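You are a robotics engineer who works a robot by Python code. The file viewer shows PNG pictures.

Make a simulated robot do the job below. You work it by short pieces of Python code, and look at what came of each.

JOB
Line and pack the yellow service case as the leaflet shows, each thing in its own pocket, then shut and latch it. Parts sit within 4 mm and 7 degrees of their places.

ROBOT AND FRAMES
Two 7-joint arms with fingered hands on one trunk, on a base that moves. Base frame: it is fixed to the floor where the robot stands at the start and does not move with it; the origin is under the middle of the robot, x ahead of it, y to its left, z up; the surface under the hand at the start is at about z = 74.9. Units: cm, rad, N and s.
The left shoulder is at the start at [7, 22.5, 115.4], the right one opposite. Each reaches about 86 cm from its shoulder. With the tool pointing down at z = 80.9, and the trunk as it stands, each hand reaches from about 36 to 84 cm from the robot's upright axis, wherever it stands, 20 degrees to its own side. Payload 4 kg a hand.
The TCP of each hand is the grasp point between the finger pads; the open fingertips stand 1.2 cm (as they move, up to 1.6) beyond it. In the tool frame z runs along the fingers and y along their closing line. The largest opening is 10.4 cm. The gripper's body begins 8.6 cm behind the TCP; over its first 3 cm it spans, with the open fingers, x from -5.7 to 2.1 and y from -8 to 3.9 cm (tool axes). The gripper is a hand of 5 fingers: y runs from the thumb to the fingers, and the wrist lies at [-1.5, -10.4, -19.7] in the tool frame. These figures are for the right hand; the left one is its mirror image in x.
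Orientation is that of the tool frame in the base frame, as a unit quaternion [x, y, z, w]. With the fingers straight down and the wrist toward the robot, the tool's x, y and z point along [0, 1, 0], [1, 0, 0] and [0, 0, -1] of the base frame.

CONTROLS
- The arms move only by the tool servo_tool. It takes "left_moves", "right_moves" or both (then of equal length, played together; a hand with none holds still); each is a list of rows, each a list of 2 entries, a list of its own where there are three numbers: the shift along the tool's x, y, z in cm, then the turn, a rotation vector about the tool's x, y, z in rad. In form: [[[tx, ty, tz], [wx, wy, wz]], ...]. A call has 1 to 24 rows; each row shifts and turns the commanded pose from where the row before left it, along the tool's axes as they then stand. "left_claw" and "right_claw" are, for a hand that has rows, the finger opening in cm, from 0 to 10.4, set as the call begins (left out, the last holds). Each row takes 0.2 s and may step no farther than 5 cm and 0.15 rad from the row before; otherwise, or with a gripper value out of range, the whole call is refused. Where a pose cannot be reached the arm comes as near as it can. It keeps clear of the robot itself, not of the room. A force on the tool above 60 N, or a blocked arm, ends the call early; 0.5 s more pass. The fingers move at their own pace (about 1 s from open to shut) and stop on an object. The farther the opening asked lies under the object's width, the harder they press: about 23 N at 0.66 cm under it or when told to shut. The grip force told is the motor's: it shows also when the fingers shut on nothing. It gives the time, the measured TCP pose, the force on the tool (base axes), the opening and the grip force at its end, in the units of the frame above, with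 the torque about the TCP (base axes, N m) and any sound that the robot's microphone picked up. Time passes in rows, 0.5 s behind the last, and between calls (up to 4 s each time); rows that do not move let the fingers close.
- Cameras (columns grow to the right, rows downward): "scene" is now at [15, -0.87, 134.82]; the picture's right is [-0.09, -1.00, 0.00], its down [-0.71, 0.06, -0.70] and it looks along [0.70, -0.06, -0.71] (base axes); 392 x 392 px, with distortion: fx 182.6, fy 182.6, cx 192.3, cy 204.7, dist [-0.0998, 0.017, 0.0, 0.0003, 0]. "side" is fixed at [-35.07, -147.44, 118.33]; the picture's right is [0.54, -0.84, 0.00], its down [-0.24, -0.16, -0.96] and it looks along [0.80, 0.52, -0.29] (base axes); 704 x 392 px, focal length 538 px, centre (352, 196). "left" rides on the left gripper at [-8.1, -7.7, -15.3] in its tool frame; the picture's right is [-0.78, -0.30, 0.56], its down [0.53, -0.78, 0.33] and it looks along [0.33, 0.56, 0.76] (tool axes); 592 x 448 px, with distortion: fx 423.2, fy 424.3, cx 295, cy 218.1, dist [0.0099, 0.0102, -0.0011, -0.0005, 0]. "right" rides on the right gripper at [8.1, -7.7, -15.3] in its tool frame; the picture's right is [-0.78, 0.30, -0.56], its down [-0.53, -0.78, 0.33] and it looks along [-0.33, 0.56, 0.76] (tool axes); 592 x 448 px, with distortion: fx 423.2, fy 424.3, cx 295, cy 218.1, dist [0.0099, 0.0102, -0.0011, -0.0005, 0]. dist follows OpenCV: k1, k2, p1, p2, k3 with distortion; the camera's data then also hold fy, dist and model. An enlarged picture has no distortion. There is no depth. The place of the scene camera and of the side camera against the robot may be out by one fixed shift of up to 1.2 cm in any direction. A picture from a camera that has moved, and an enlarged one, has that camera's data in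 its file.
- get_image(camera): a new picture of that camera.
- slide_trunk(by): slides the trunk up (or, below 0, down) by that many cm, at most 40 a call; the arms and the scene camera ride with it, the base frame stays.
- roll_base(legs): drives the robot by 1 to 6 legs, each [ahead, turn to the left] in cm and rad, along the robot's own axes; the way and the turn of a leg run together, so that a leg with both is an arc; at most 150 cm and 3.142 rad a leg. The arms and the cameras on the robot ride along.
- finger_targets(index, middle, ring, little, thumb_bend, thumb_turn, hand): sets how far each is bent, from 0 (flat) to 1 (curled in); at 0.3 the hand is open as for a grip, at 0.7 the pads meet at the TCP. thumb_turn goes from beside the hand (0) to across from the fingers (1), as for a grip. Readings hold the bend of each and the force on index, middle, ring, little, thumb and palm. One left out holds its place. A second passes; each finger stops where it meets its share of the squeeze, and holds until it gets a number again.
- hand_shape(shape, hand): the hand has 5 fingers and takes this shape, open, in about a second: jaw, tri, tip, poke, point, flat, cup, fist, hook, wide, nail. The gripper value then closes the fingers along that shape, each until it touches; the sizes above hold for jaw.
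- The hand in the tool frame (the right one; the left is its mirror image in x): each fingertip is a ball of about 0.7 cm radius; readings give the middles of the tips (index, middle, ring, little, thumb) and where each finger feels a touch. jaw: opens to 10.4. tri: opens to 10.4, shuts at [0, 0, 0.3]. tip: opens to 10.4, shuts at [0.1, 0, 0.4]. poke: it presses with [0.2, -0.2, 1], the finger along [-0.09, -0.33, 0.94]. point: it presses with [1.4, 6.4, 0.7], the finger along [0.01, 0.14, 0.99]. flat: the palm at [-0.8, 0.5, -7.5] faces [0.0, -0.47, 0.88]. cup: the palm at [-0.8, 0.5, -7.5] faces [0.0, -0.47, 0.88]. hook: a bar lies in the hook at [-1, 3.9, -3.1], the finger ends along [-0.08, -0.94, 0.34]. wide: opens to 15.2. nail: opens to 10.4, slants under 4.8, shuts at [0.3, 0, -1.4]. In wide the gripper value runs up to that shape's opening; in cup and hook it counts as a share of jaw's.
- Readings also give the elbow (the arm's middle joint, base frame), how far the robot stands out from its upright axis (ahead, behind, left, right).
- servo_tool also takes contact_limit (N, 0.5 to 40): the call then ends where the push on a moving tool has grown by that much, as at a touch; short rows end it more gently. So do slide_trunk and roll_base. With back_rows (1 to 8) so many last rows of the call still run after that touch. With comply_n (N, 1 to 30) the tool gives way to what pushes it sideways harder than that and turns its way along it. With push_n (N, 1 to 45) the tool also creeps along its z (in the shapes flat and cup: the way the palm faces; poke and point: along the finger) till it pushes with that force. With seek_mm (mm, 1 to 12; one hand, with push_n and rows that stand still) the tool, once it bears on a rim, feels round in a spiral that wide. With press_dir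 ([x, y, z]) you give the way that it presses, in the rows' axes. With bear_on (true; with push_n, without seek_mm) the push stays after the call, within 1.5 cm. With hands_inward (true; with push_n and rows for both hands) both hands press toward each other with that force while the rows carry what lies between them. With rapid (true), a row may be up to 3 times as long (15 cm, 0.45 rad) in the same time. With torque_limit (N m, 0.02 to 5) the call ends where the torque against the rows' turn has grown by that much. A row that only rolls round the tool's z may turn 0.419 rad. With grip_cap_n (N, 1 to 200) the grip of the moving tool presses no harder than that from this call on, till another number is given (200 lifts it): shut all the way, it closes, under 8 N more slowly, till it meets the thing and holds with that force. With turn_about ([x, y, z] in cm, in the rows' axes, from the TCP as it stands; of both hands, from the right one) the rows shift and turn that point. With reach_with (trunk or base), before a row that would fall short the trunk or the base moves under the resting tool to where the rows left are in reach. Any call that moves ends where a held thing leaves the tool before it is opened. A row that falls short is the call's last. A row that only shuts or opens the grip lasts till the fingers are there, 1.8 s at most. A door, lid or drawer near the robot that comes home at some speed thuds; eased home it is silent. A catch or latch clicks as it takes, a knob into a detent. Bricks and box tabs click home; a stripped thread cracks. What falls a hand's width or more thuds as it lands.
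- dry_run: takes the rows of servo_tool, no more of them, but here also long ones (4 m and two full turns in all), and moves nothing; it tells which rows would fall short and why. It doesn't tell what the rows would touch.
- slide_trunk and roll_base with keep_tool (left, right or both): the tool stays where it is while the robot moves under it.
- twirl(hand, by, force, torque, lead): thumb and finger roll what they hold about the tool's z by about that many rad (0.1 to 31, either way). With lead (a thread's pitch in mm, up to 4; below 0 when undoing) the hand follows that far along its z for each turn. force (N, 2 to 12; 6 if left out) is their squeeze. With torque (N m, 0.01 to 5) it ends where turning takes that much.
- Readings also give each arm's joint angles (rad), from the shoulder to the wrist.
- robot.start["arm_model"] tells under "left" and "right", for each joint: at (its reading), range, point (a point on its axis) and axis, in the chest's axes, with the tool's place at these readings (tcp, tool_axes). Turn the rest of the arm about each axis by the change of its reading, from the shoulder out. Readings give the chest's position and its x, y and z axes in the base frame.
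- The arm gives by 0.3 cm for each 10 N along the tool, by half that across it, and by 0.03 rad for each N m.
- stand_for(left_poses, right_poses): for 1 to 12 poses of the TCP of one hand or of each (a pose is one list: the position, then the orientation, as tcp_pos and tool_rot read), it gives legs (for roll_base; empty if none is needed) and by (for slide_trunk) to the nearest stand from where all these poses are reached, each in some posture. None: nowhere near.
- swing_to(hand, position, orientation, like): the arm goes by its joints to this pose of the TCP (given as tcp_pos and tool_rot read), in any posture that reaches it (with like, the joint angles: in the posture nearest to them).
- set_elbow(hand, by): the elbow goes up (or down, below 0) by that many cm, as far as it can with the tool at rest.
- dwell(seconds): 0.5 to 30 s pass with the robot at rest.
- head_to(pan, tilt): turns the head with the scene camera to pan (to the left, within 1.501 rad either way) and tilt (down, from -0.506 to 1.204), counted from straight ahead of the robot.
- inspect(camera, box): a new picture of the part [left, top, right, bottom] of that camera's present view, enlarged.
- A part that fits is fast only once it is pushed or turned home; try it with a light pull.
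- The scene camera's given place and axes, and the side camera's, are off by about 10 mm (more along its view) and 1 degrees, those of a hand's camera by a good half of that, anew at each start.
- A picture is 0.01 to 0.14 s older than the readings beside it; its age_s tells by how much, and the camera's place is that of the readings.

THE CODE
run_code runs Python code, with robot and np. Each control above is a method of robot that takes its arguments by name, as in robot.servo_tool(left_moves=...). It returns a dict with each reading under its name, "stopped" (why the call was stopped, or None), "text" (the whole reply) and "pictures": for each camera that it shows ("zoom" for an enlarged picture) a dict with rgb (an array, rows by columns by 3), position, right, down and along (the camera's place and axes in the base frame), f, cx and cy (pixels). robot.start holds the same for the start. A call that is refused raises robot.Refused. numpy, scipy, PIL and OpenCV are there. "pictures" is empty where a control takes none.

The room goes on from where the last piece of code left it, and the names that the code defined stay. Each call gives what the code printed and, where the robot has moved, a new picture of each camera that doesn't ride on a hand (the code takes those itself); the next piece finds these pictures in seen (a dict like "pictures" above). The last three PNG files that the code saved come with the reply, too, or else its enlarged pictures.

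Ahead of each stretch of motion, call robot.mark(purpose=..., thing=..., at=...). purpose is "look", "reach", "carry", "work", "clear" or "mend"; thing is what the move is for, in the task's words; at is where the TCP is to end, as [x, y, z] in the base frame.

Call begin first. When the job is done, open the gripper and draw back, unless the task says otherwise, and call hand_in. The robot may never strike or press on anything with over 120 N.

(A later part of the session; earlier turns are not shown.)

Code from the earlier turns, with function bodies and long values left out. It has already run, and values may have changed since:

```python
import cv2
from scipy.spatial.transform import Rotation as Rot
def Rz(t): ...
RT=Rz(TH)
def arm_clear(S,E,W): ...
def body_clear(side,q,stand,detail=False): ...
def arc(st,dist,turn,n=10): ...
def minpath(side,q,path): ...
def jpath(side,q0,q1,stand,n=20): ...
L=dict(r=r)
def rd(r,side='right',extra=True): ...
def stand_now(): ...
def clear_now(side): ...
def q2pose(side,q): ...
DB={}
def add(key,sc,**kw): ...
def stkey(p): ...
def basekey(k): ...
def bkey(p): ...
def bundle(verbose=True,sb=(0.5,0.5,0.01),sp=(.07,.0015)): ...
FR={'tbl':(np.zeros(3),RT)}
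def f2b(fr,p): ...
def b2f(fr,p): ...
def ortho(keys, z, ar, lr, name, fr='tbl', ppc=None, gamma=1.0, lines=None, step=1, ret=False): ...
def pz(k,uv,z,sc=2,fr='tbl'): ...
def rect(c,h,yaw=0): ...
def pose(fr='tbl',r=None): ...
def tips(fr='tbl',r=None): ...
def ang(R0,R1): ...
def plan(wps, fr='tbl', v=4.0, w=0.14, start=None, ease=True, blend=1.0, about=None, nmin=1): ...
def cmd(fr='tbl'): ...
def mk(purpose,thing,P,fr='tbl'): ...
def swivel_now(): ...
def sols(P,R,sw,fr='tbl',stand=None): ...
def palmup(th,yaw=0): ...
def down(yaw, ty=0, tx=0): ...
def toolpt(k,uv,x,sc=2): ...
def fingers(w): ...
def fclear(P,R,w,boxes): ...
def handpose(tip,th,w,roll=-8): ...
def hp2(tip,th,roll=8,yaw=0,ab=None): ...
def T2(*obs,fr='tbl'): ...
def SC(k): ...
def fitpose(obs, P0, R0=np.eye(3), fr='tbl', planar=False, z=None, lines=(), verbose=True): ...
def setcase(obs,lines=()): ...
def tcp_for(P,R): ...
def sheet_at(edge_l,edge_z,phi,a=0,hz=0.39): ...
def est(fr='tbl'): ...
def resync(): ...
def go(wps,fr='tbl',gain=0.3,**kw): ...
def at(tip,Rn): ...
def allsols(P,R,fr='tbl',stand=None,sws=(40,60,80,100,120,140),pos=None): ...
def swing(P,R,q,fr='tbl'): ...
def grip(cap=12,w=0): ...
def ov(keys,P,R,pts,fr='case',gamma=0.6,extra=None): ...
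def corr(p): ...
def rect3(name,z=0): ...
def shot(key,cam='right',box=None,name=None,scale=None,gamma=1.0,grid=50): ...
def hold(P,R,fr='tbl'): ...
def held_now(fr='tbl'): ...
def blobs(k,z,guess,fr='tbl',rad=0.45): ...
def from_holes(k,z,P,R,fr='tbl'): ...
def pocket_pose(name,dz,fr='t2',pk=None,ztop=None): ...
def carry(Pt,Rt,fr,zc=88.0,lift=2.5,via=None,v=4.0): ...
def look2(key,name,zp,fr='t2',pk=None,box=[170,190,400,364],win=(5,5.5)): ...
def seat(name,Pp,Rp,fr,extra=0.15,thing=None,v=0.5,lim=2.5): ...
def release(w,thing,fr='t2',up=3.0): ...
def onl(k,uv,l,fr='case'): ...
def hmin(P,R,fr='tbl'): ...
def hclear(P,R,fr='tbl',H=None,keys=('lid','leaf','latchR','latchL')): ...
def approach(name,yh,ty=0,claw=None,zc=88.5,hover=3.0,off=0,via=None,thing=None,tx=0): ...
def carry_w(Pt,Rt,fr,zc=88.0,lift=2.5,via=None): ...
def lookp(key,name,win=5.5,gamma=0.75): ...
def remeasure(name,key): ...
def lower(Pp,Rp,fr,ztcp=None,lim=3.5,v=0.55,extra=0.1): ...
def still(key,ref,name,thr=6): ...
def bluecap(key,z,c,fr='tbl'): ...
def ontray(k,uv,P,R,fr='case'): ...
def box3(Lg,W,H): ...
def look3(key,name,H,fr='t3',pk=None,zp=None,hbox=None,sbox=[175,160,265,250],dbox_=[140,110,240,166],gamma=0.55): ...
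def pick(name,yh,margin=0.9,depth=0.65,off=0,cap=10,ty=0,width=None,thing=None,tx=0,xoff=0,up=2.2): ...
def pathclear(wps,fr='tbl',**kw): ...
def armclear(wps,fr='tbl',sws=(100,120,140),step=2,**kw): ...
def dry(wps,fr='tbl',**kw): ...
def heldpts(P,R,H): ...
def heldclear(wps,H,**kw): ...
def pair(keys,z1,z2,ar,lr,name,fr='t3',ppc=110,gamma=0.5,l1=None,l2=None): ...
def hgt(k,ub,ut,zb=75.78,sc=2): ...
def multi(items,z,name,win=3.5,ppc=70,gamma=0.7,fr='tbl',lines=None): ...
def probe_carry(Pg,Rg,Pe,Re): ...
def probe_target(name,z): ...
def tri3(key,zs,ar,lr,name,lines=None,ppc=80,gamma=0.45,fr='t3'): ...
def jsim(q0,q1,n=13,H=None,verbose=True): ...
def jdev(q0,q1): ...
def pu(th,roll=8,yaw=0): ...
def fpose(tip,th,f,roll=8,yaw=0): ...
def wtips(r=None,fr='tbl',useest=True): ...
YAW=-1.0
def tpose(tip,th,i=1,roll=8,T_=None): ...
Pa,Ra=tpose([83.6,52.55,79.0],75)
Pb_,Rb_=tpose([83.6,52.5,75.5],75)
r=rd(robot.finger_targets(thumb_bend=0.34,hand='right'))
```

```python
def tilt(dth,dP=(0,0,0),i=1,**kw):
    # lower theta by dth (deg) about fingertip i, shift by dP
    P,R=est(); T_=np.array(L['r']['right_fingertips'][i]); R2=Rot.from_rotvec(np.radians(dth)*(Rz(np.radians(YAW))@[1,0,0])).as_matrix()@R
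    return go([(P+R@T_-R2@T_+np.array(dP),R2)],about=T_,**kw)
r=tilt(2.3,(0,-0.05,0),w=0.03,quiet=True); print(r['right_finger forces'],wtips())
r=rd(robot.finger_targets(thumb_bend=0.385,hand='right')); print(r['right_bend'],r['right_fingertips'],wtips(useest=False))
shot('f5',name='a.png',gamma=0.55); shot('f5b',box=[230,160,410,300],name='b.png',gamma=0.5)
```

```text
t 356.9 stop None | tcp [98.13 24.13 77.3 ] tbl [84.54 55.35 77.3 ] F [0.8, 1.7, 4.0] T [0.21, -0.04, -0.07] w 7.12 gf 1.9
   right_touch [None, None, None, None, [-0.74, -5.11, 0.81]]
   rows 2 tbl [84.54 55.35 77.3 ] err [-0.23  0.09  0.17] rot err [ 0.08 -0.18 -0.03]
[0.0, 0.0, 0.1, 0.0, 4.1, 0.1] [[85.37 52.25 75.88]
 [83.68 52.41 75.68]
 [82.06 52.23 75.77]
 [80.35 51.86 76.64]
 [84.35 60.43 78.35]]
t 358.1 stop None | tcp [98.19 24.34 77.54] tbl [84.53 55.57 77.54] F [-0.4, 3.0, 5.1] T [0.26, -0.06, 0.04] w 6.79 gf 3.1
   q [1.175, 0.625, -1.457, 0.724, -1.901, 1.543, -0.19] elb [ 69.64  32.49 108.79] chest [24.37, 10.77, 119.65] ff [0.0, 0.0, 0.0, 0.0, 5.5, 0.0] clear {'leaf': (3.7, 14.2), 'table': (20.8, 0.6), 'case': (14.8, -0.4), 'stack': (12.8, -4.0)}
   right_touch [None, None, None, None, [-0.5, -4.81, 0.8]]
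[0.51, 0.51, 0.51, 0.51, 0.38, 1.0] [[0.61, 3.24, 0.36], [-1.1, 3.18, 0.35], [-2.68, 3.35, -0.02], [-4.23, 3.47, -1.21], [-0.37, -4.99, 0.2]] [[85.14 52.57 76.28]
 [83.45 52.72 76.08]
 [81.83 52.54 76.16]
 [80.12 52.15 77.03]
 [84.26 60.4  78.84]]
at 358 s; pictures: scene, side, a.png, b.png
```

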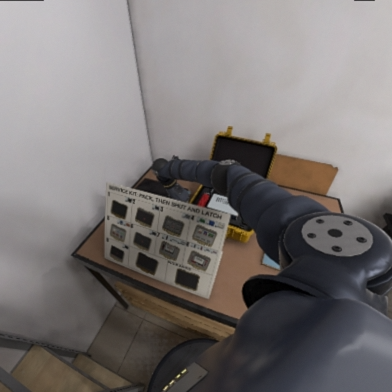

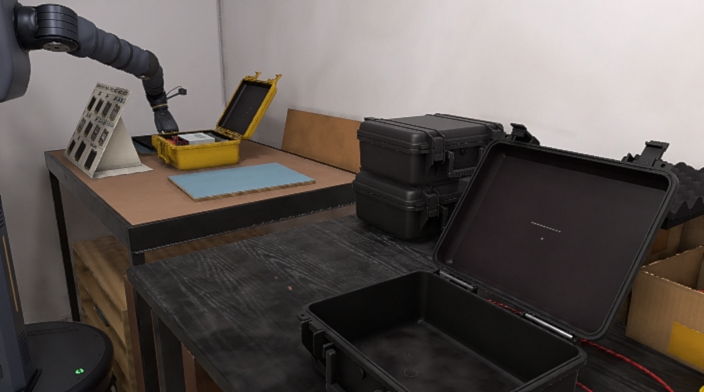

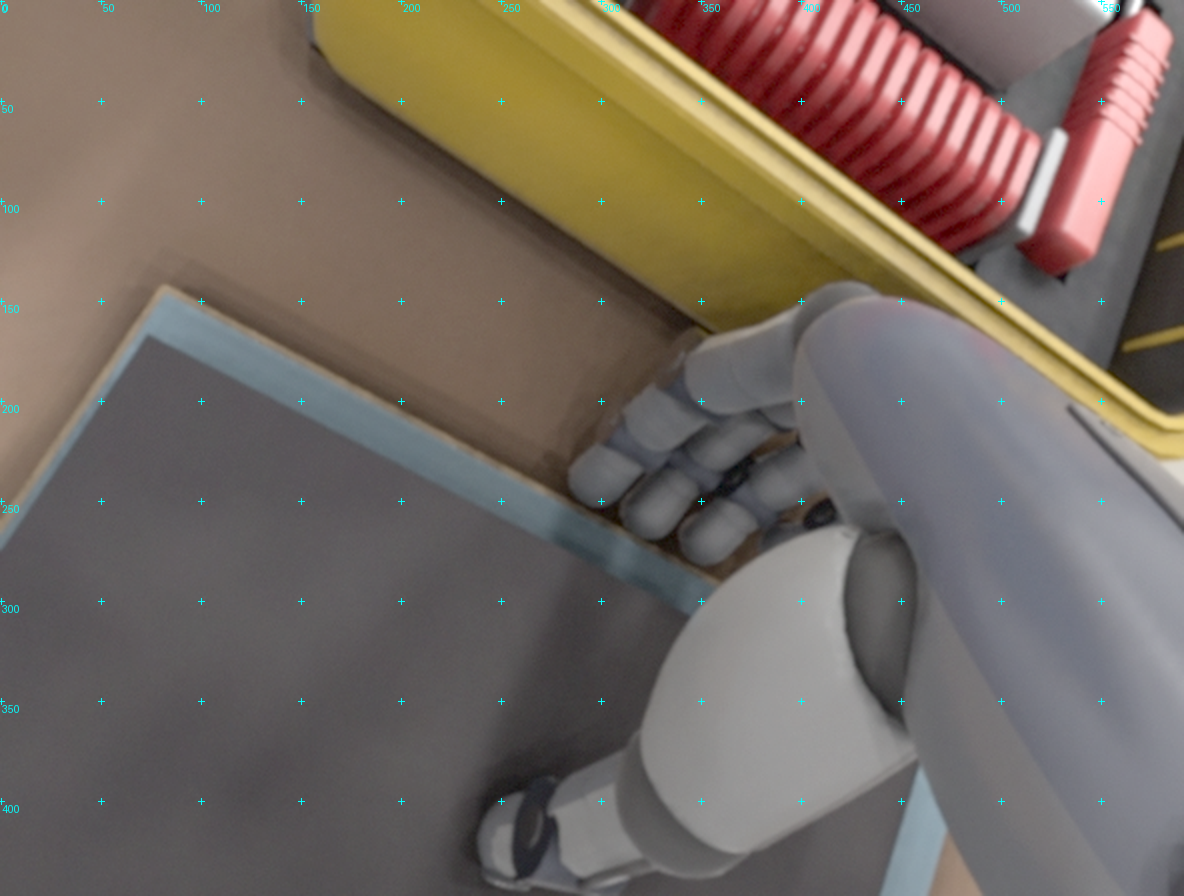

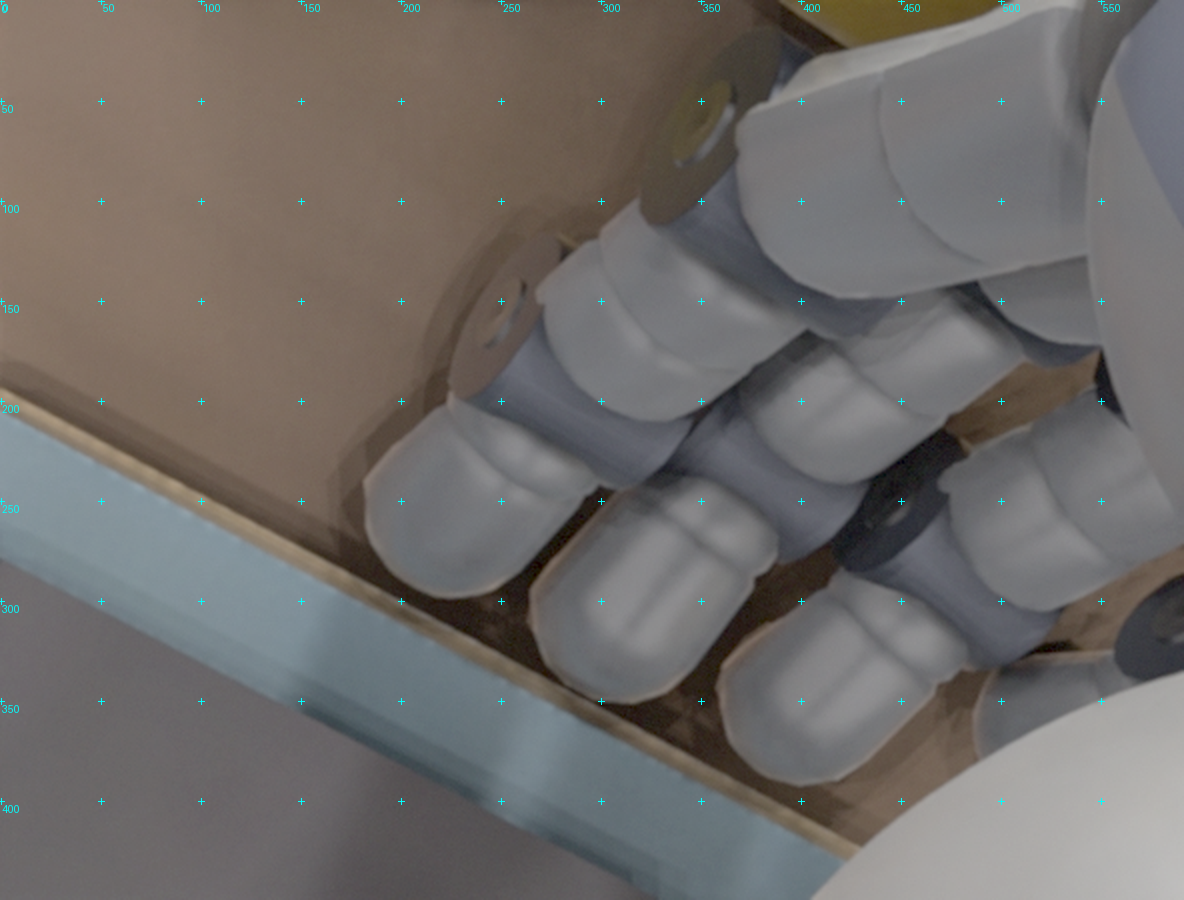

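```python
for k,fc,bc in [('f3',(149,349),(166,298)),('f4',(158,334),(173,288)),('f5',(147,335),(163,286))]:
    r=DB[k]['rd']; print(k,'foam',pz(k,fc,77.92),'board',pz(k,bc,75.84),'diff',pz(k,fc,77.92)-pz(k,bc,75.84), 'F tbl',RT.T@np.array(r['right_contact_force']))
shot('f5c',box=[220,370,340,448],name='a.png',gamma=0.5)
r=robot.dwell(seconds=0.5) if False else None
print(DB['r6']['rd']['text'][:1500])
```

```text
f3 foam [94.96 54.87 77.92] board [95.73 53.32 75.84] diff [-0.77  1.55  2.08] F tbl [ 0.48 -0.15  1.2 ]
f4 foam [94.97 54.54 77.92] board [95.73 53.06 75.84] diff [-0.75  1.48  2.08] F tbl [0.71 2.8  6.7 ]
f5 foam [95.14 54.49 77.92] board [95.92 53.06 75.84] diff [-0.78  1.44  2.08] F tbl [-1.37  2.7   5.1 ]
Traceback (most recent call last):
  File "code225", line 5, in <module>
    print(DB['r6']['rd']['text'][:1500])
          ~~~~~~~~~~~~~~^^^^^^^^
KeyError: 'text'
at 358 s; pictures: a.png
```

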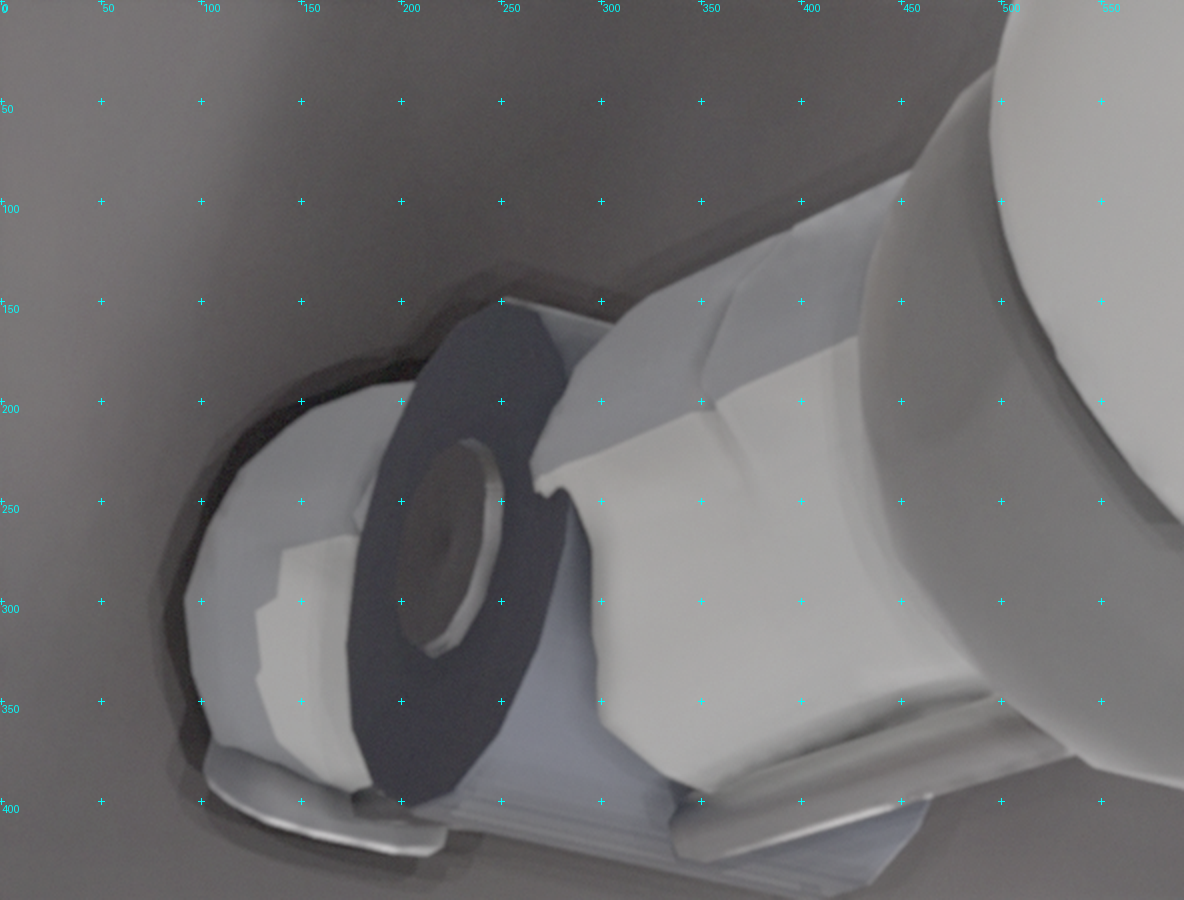

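```python
P,R=est(); print(P)
pd=(R.T@[0,0,-1.]).tolist()
r=go([(P+[0,-0.8,0.12],R)],v=0.15,ease=False,push_n=3,press_dir=pd,still=2); print(RT.T@np.array(r['right_contact_force']),wtips()); print(r['text'][:600])
shot('f6',name='a.png',gamma=0.55); shot('f6b',box=[230,160,410,300],name='b.png',gamma=0.5)
```

```text
[84.77 55.27 77.13]
t 360.2 stop None | tcp [97.98 23.56 77.55] tbl [84.59 54.77 77.55] F [3.0, 5.6, 3.6] T [0.11, -0.02, -0.09] w 6.66 gf 4.2
   q [1.169, 0.658, -1.459, 0.778, -1.901, 1.552, -0.169] elb [ 70.03  31.49 109.03] chest [24.59, 10.83, 119.6] ff [0.0, 3.9, 0.0, 0.0, 4.5, 0.0] clear {'leaf': (3.9, 14.3), 'table': (20.7, 0.6), 'case': (14.6, -1.1), 'stack': (12.7, -3.9)}
   right_touch [None, [-1.01, 4.72, -6.92], None, None, [-0.2, -4.72, 0.92]]
   rows 8 tbl [84.59 54.77 77.55] err [-0.18  0.3   0.3 ] rot err [-0.05 -0.09 -0.03]
[0.97 6.28 3.6 ] [[85.19 51.75 76.31]
 [83.51 52.05 76.13]
 [81.88 51.74 76.19]
 [80.17 51.36 77.06]
 [84.61 59.61 78.71]]
time_s: 360.2
left_tcp_pos: [5.64, 20.51, 48.89]
left_tool_rot: [0.271, 0.845, -0.439, -0.14]
left_contact_force: [-0.2, -0.5, 0.3]
left_mean force: [-0.16, -0.13, -0.31]
left_ft_torque: [0.01, -0.05, 0.0]
left_gripper_width: 10.38
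left_finger_force: 0.1
left_shape: jaw
left_bend: [0.3, 0.3, 0.3, 0.3, 0.3, 0.97]
left_finger forces: [0.0, 0.0, 0.1, 0.0, 0.1, 0.1]
left_fingertips: [[-0.61, 5.78, 0.35], [1.1, 5.94, 0.4], [2.79, 6.03, 0.0], [4.32, 5.71, -1.84], [-0.03, -5.88, 0.15]]
left_joint angles: [-0.744, 0.105, -0.106, 1.435, 0.106, -0.991, 0.206]
left_elbow: [-3.63, 18.08, 93.84]
right_tcp_
at 360 s; pictures: scene, side, a.png, b.png
```

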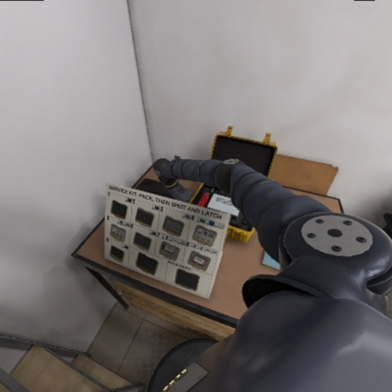

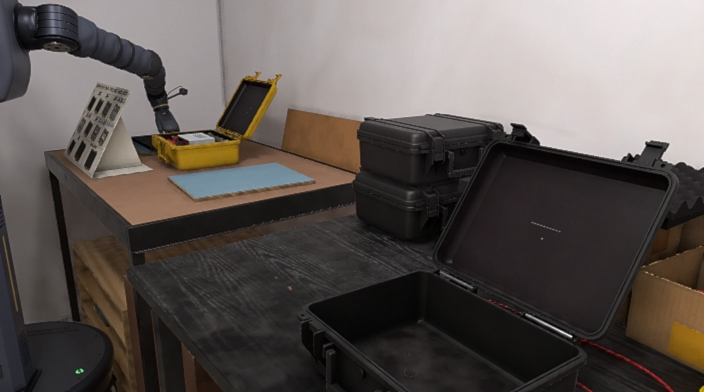

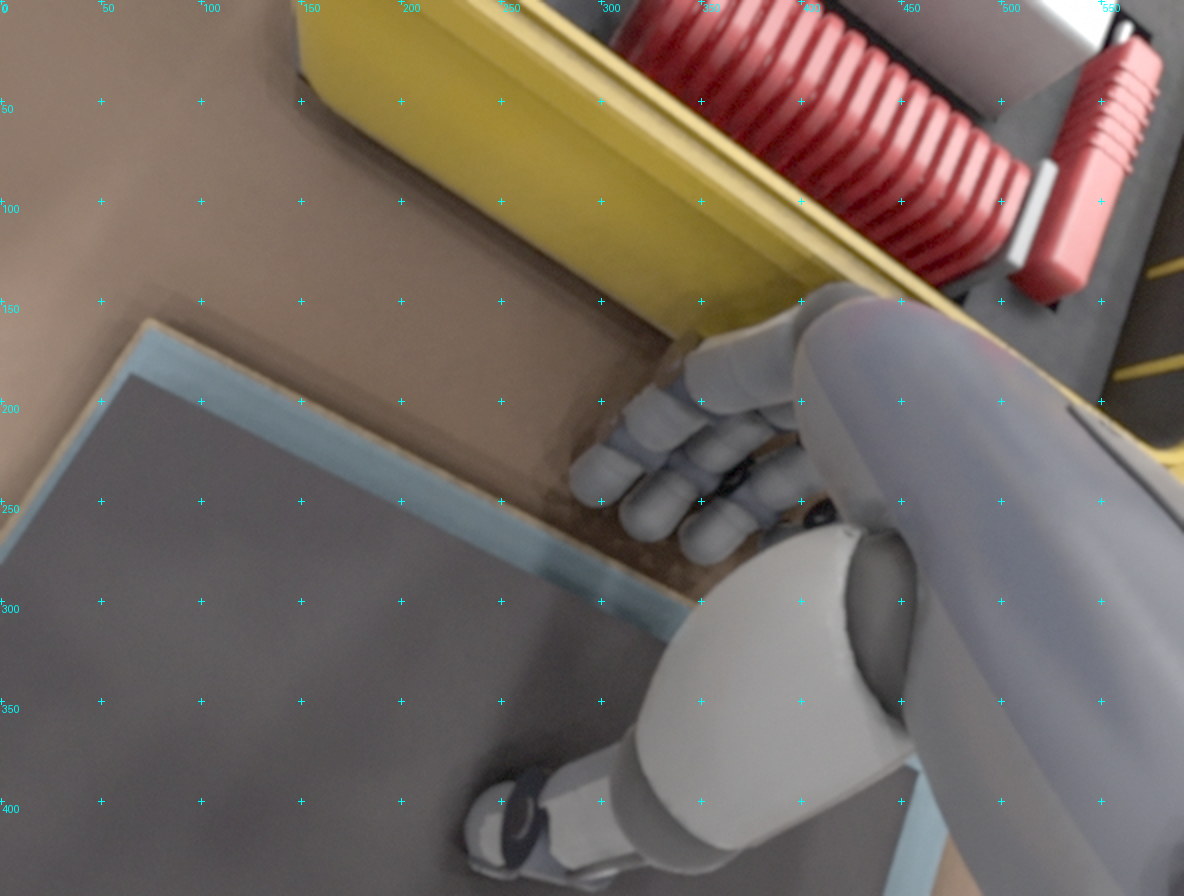

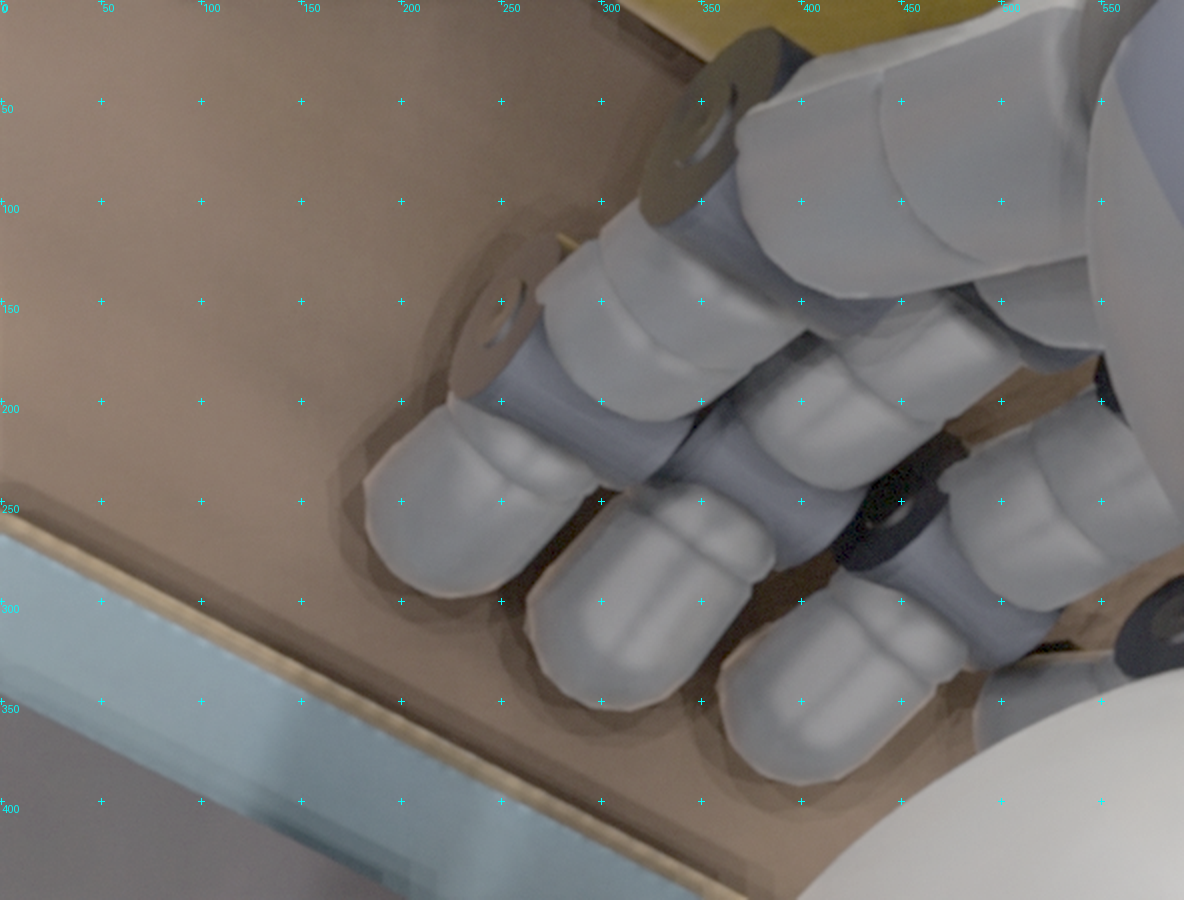

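```python
print(L['r'].get('right_mean force'), RT.T@np.array(L['r']['right_mean force']))
r=rd(robot.dwell(seconds=0.5)); print(RT.T@np.array(r['right_mean force']) if 'right_mean force' in r else RT.T@np.array(r['right_contact_force']))
k='f6'; print('foam',pz(k,(129,374),77.92),'board',pz(k,(149,319),75.84))
shot('f6d','side',box=[140,110,240,166],name='a.png',gamma=0.55)
a=DB['f6d']['rgb'].astype(float); b=DB['pr9d']['rgb'].astype(float); shot('f6e','side',box=[150,108,240,160]); 
print(cv2.phaseCorrelate(DB['f6e']['rgb'][260:390].mean(2),DB['pr9d']['rgb'][260:390].mean(2)))
```

```text
[2.53, 3.97, 2.89] [1.07 4.58 2.89]
t 360.8 stop None | tcp [98.05 23.55 77.49] tbl [84.66 54.78 77.49] F [2.8, 3.8, 4.3] T [-0.09, 0.01, -0.2] w 6.79 gf 3.8
   q [1.169, 0.656, -1.459, 0.771, -1.901, 1.552, -0.169] elb [ 70.09  31.53 109.07] chest [24.56, 10.83, 119.6] ff [0.0, 4.3, 0.0, 0.1, 3.0, 0.0] clear {'leaf': (3.9, 14.4), 'table': (20.7, 0.6), 'case': (14.6, -1.1), 'stack': (12.7, -3.9)}
   right_touch [None, [-0.99, 4.79, -6.86], None, None, [-0.28, -4.93, 0.79]]
[0.88 4.83 3.17]
foam [94.97 54.74 77.92] board [95.74 53.24 75.84]
((-0.5057964396256693, 0.19721176586755007), 0.9660927990053659)
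at 361 s; pictures: scene, side, a.png
```

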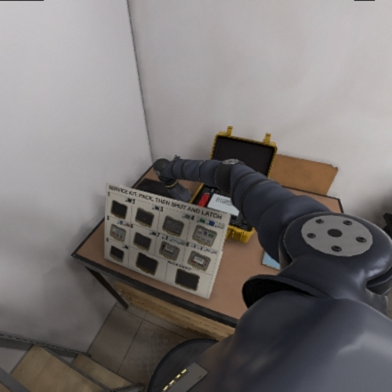

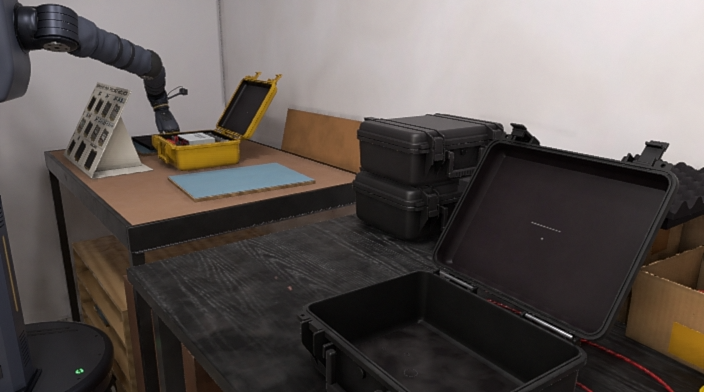

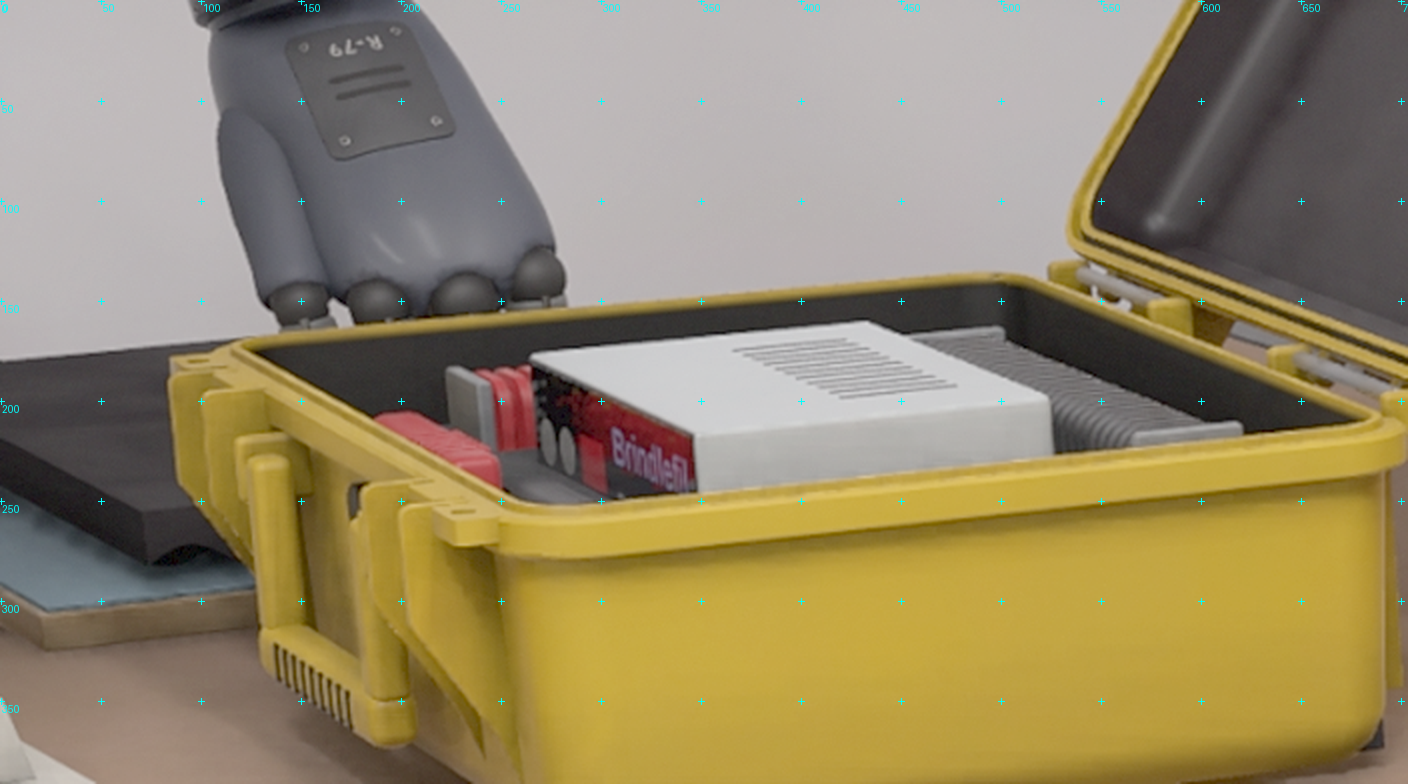

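```python
import inspect as _i
shot('s_a','scene',[110,130,270,260],'a1.png',gamma=0.7)
shot('s_b','side',[110,90,240,170],'a2.png',gamma=0.7)
shot('s_c','right',None,'a3.png',gamma=0.7)
print(est(), pose()); print(wtips()); print(L['r']['text'])
```

```text
(array([84.59, 54.77, 77.55]), array([[ 0.99, -0.02,  0.15],
       [-0.06, -0.95,  0.3 ],
       [ 0.14, -0.3 , -0.94]])) (array([84.66, 54.78, 77.49]), array([[ 0.99, -0.02,  0.15],
       [-0.07, -0.95,  0.29],
       [ 0.14, -0.3 , -0.94]]))
[[85.19 51.75 76.31]
 [83.51 52.05 76.13]
 [81.88 51.74 76.19]
 [80.17 51.36 77.06]
 [84.52 59.67 78.75]]
time_s: 360.8
left_tcp_pos: [5.63, 20.52, 48.89]
left_tool_rot: [0.273, 0.844, -0.439, -0.142]
left_contact_force: [0.1, -0.5, 0.3]
left_mean force: [0.16, 0.24, -0.16]
left_ft_torque: [-0.02, 0.01, 0.03]
left_gripper_width: 10.38
left_finger_force: 0.1
left_shape: jaw
left_bend: [0.3, 0.3, 0.3, 0.3, 0.3, 0.97]
left_finger forces: [0.0, 0.0, 0.0, 0.0, 0.0, 0.0]
left_fingertips: [[-0.61, 5.78, 0.35], [1.1, 5.94, 0.4], [2.79, 6.03, 0.0], [4.32, 5.71, -1.84], [-0.03, -5.88, 0.15]]
left_joint angles: [-0.744, 0.105, -0.106, 1.435, 0.106, -0.991, 0.206]
left_elbow: [-3.63, 18.08, 93.84]
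right_tcp_pos: [98.05, 23.55, 77.49]
right_tool_rot: [0.968, -0.189, 0.098, -0.136]
right_contact_force: [2.8, 3.8, 4.3]
right_mean force: [2.43, 4.26, 3.17]
right_ft_torque: [-0.09, 0.01, -0.2]
right_gripper_width: 6.79
right_finger_force: 3.8
right_shape: fingers
right_bend: [0.51, 0.52, 0.51, 0.51, 0.38, 1.0]
right_finger forces: [0.0, 4.3, 0.0, 0.1, 3.0, 0.0]
right_fingertips: [[0.61, 3.24, 0.36], [-1.09, 3.04, 0.37], [-2.68, 3.35, -0.02], [-4.23, 3.47, -1.21], [-0.21, -5.03, 0.31]]
right_touch: [-, [-0.99, 4.79, -6.86], -, -, [-0.28, -4.93, 0.79]]
right_joint angles: [1.169, 0.656, -1.459, 0.771, -1.901, 1.552, -0.169]
right_elbow: [76.58, 6.46, 109.07]
trunk travel left (down, up): [-69.1, 24.9]
robot x, y, heading: [24.59, 10.37, 0.822]
stands out: [66.8, 27.0, 31.2, 48.6]
chest position: [24.56, 10.83, 119.6]
chest axes: [[0.6819, 0.7314, -0.0003], [-0.7314, 0.6819, -0.0005], [-0.0002, 0.0005, 1.0]]
head pan, tilt: [-0.799, 0.801]
stops so far: 1
at 361 s; pictures: a1.png, a2.png, a3.png
```

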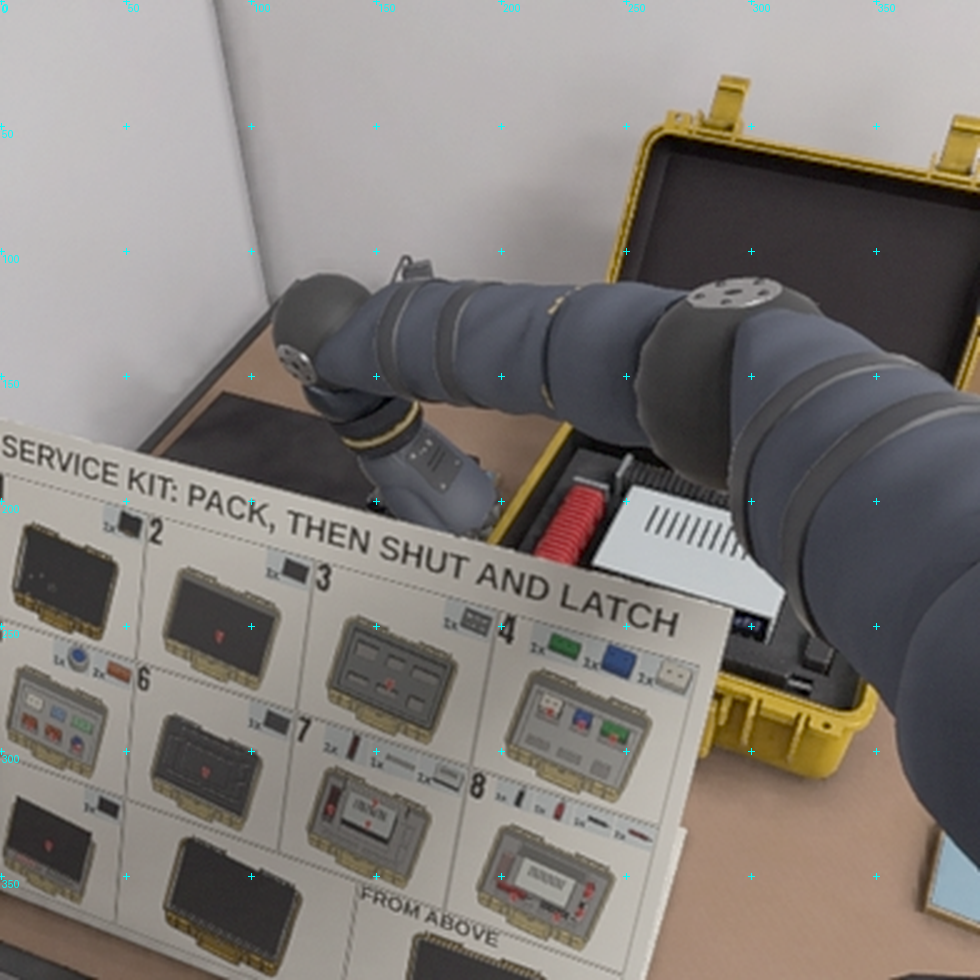

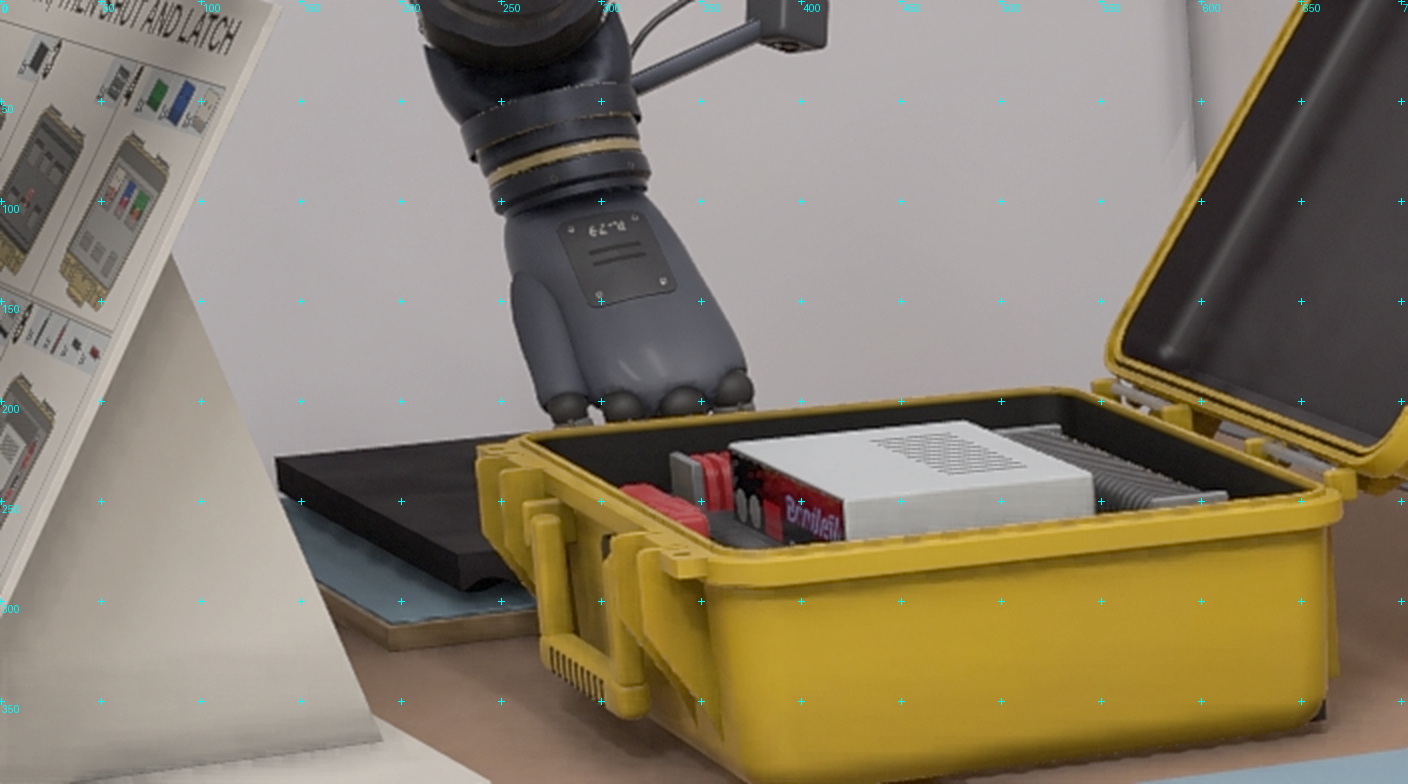

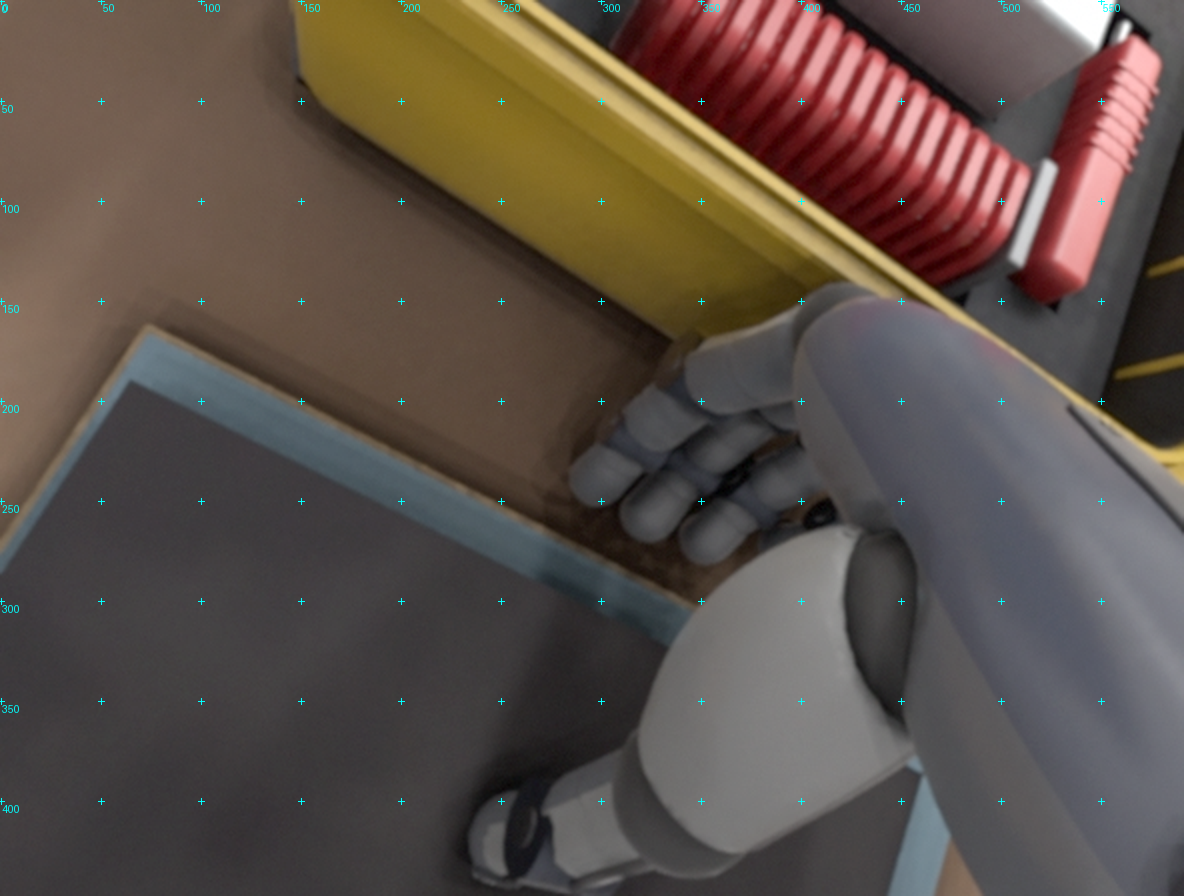

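```python
shot('s_d','scene',None,'a1.png',gamma=0.7)
shot('s_e','side',None,'a2.png',gamma=0.7)
shot('s_f','right',[270,180,400,290],'a3.png',gamma=0.6)
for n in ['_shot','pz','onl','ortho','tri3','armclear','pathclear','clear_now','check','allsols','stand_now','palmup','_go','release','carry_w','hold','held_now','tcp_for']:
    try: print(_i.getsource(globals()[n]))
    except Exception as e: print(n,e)
print(FR['tbl'])
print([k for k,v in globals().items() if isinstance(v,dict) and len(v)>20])
```

```text
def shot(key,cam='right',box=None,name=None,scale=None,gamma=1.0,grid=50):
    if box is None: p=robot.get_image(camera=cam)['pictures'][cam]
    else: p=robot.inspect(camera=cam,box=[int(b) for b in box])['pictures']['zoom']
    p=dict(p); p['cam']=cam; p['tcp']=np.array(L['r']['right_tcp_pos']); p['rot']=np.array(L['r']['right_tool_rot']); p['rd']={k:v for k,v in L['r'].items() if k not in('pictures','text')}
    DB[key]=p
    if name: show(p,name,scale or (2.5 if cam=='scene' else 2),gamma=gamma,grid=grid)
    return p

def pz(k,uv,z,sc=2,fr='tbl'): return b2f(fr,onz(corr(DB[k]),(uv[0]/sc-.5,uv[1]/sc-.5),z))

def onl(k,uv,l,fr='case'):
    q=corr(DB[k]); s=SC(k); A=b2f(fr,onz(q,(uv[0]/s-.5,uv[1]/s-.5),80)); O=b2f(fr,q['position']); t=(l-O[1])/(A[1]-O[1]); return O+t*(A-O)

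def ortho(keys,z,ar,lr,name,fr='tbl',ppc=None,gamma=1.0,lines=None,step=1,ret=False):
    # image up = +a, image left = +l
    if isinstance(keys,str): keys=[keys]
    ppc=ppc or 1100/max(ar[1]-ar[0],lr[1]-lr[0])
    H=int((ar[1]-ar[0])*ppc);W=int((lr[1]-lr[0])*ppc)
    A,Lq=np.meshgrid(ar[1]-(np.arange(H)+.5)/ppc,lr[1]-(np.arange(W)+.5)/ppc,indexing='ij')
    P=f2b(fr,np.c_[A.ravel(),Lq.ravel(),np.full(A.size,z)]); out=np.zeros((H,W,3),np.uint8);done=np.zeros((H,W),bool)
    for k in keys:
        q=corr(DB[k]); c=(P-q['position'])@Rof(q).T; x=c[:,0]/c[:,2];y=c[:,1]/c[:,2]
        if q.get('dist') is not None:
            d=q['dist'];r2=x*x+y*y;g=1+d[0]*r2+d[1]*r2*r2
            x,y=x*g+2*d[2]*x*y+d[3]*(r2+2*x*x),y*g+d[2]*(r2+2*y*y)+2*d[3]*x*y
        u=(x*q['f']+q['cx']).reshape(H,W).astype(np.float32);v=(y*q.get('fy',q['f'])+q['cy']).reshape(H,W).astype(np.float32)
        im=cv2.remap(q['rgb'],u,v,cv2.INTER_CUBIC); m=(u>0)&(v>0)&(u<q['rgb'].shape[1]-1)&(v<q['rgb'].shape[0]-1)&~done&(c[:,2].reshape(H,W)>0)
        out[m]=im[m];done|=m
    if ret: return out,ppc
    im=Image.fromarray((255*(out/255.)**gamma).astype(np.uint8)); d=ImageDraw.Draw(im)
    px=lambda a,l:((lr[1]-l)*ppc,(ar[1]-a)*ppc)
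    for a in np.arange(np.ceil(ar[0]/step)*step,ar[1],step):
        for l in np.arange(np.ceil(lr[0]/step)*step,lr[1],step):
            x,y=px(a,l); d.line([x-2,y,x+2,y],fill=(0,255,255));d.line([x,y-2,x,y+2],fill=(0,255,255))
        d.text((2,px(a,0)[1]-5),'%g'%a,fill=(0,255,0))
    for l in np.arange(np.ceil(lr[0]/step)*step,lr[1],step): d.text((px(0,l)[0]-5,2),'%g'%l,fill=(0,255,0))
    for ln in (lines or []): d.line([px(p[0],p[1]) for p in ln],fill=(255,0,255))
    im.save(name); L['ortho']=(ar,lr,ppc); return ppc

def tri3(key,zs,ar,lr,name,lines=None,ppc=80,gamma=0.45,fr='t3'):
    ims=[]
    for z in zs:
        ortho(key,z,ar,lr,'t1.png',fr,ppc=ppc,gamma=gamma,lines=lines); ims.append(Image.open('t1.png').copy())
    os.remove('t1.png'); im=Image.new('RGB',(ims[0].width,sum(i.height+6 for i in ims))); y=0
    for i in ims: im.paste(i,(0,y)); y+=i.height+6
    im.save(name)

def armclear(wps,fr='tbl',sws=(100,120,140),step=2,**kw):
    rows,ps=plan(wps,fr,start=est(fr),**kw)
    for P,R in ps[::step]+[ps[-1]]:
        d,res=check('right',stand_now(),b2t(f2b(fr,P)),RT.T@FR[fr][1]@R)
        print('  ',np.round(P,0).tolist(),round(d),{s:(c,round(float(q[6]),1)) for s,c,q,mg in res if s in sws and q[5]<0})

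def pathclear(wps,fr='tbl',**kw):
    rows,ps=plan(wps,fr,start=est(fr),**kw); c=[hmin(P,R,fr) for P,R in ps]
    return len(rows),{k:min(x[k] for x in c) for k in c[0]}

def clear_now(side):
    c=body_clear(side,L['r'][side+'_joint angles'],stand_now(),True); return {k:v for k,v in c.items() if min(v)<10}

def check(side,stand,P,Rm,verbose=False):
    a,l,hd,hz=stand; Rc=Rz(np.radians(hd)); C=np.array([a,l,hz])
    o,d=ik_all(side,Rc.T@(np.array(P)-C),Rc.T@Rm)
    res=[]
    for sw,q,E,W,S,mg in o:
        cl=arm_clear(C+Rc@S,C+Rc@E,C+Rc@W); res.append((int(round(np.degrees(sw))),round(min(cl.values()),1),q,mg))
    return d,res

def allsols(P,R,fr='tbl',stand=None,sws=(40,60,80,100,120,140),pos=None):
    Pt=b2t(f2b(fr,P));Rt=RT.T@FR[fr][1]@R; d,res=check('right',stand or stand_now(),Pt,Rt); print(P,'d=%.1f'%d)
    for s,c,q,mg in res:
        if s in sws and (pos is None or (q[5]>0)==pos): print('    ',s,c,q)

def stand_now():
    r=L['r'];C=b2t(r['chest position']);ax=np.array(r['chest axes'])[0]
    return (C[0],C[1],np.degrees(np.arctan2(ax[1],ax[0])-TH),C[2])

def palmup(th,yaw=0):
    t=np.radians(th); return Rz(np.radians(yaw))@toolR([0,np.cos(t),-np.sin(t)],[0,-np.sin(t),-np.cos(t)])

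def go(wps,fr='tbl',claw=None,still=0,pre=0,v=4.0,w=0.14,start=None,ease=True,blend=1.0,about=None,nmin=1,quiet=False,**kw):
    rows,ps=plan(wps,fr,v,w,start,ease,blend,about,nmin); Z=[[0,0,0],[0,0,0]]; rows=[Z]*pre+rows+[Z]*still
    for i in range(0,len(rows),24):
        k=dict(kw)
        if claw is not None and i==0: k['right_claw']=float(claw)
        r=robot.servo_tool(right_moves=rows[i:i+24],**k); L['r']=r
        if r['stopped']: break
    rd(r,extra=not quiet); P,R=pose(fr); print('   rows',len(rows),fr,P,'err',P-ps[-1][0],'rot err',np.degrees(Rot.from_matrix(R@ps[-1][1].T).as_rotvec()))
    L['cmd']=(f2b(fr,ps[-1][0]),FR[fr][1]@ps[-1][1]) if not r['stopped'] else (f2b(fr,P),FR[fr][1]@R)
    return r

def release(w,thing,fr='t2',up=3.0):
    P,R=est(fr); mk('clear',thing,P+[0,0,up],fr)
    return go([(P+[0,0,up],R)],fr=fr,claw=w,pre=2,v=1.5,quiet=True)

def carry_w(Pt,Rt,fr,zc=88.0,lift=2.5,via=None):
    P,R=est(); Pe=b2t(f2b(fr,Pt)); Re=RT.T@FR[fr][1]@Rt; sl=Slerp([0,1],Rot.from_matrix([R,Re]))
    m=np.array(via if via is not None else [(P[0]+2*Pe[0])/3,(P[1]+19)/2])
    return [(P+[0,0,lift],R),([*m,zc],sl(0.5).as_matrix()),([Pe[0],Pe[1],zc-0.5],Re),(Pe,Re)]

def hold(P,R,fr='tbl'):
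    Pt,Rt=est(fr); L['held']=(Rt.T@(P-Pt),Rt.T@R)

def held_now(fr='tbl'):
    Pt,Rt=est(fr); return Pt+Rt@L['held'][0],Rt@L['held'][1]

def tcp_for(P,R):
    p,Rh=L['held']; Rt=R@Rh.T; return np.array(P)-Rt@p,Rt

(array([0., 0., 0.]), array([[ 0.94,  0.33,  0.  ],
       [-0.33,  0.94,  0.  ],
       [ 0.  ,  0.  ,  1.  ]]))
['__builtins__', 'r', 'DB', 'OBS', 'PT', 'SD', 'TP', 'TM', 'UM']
at 361 s; pictures: a1.png, a2.png, a3.png
```

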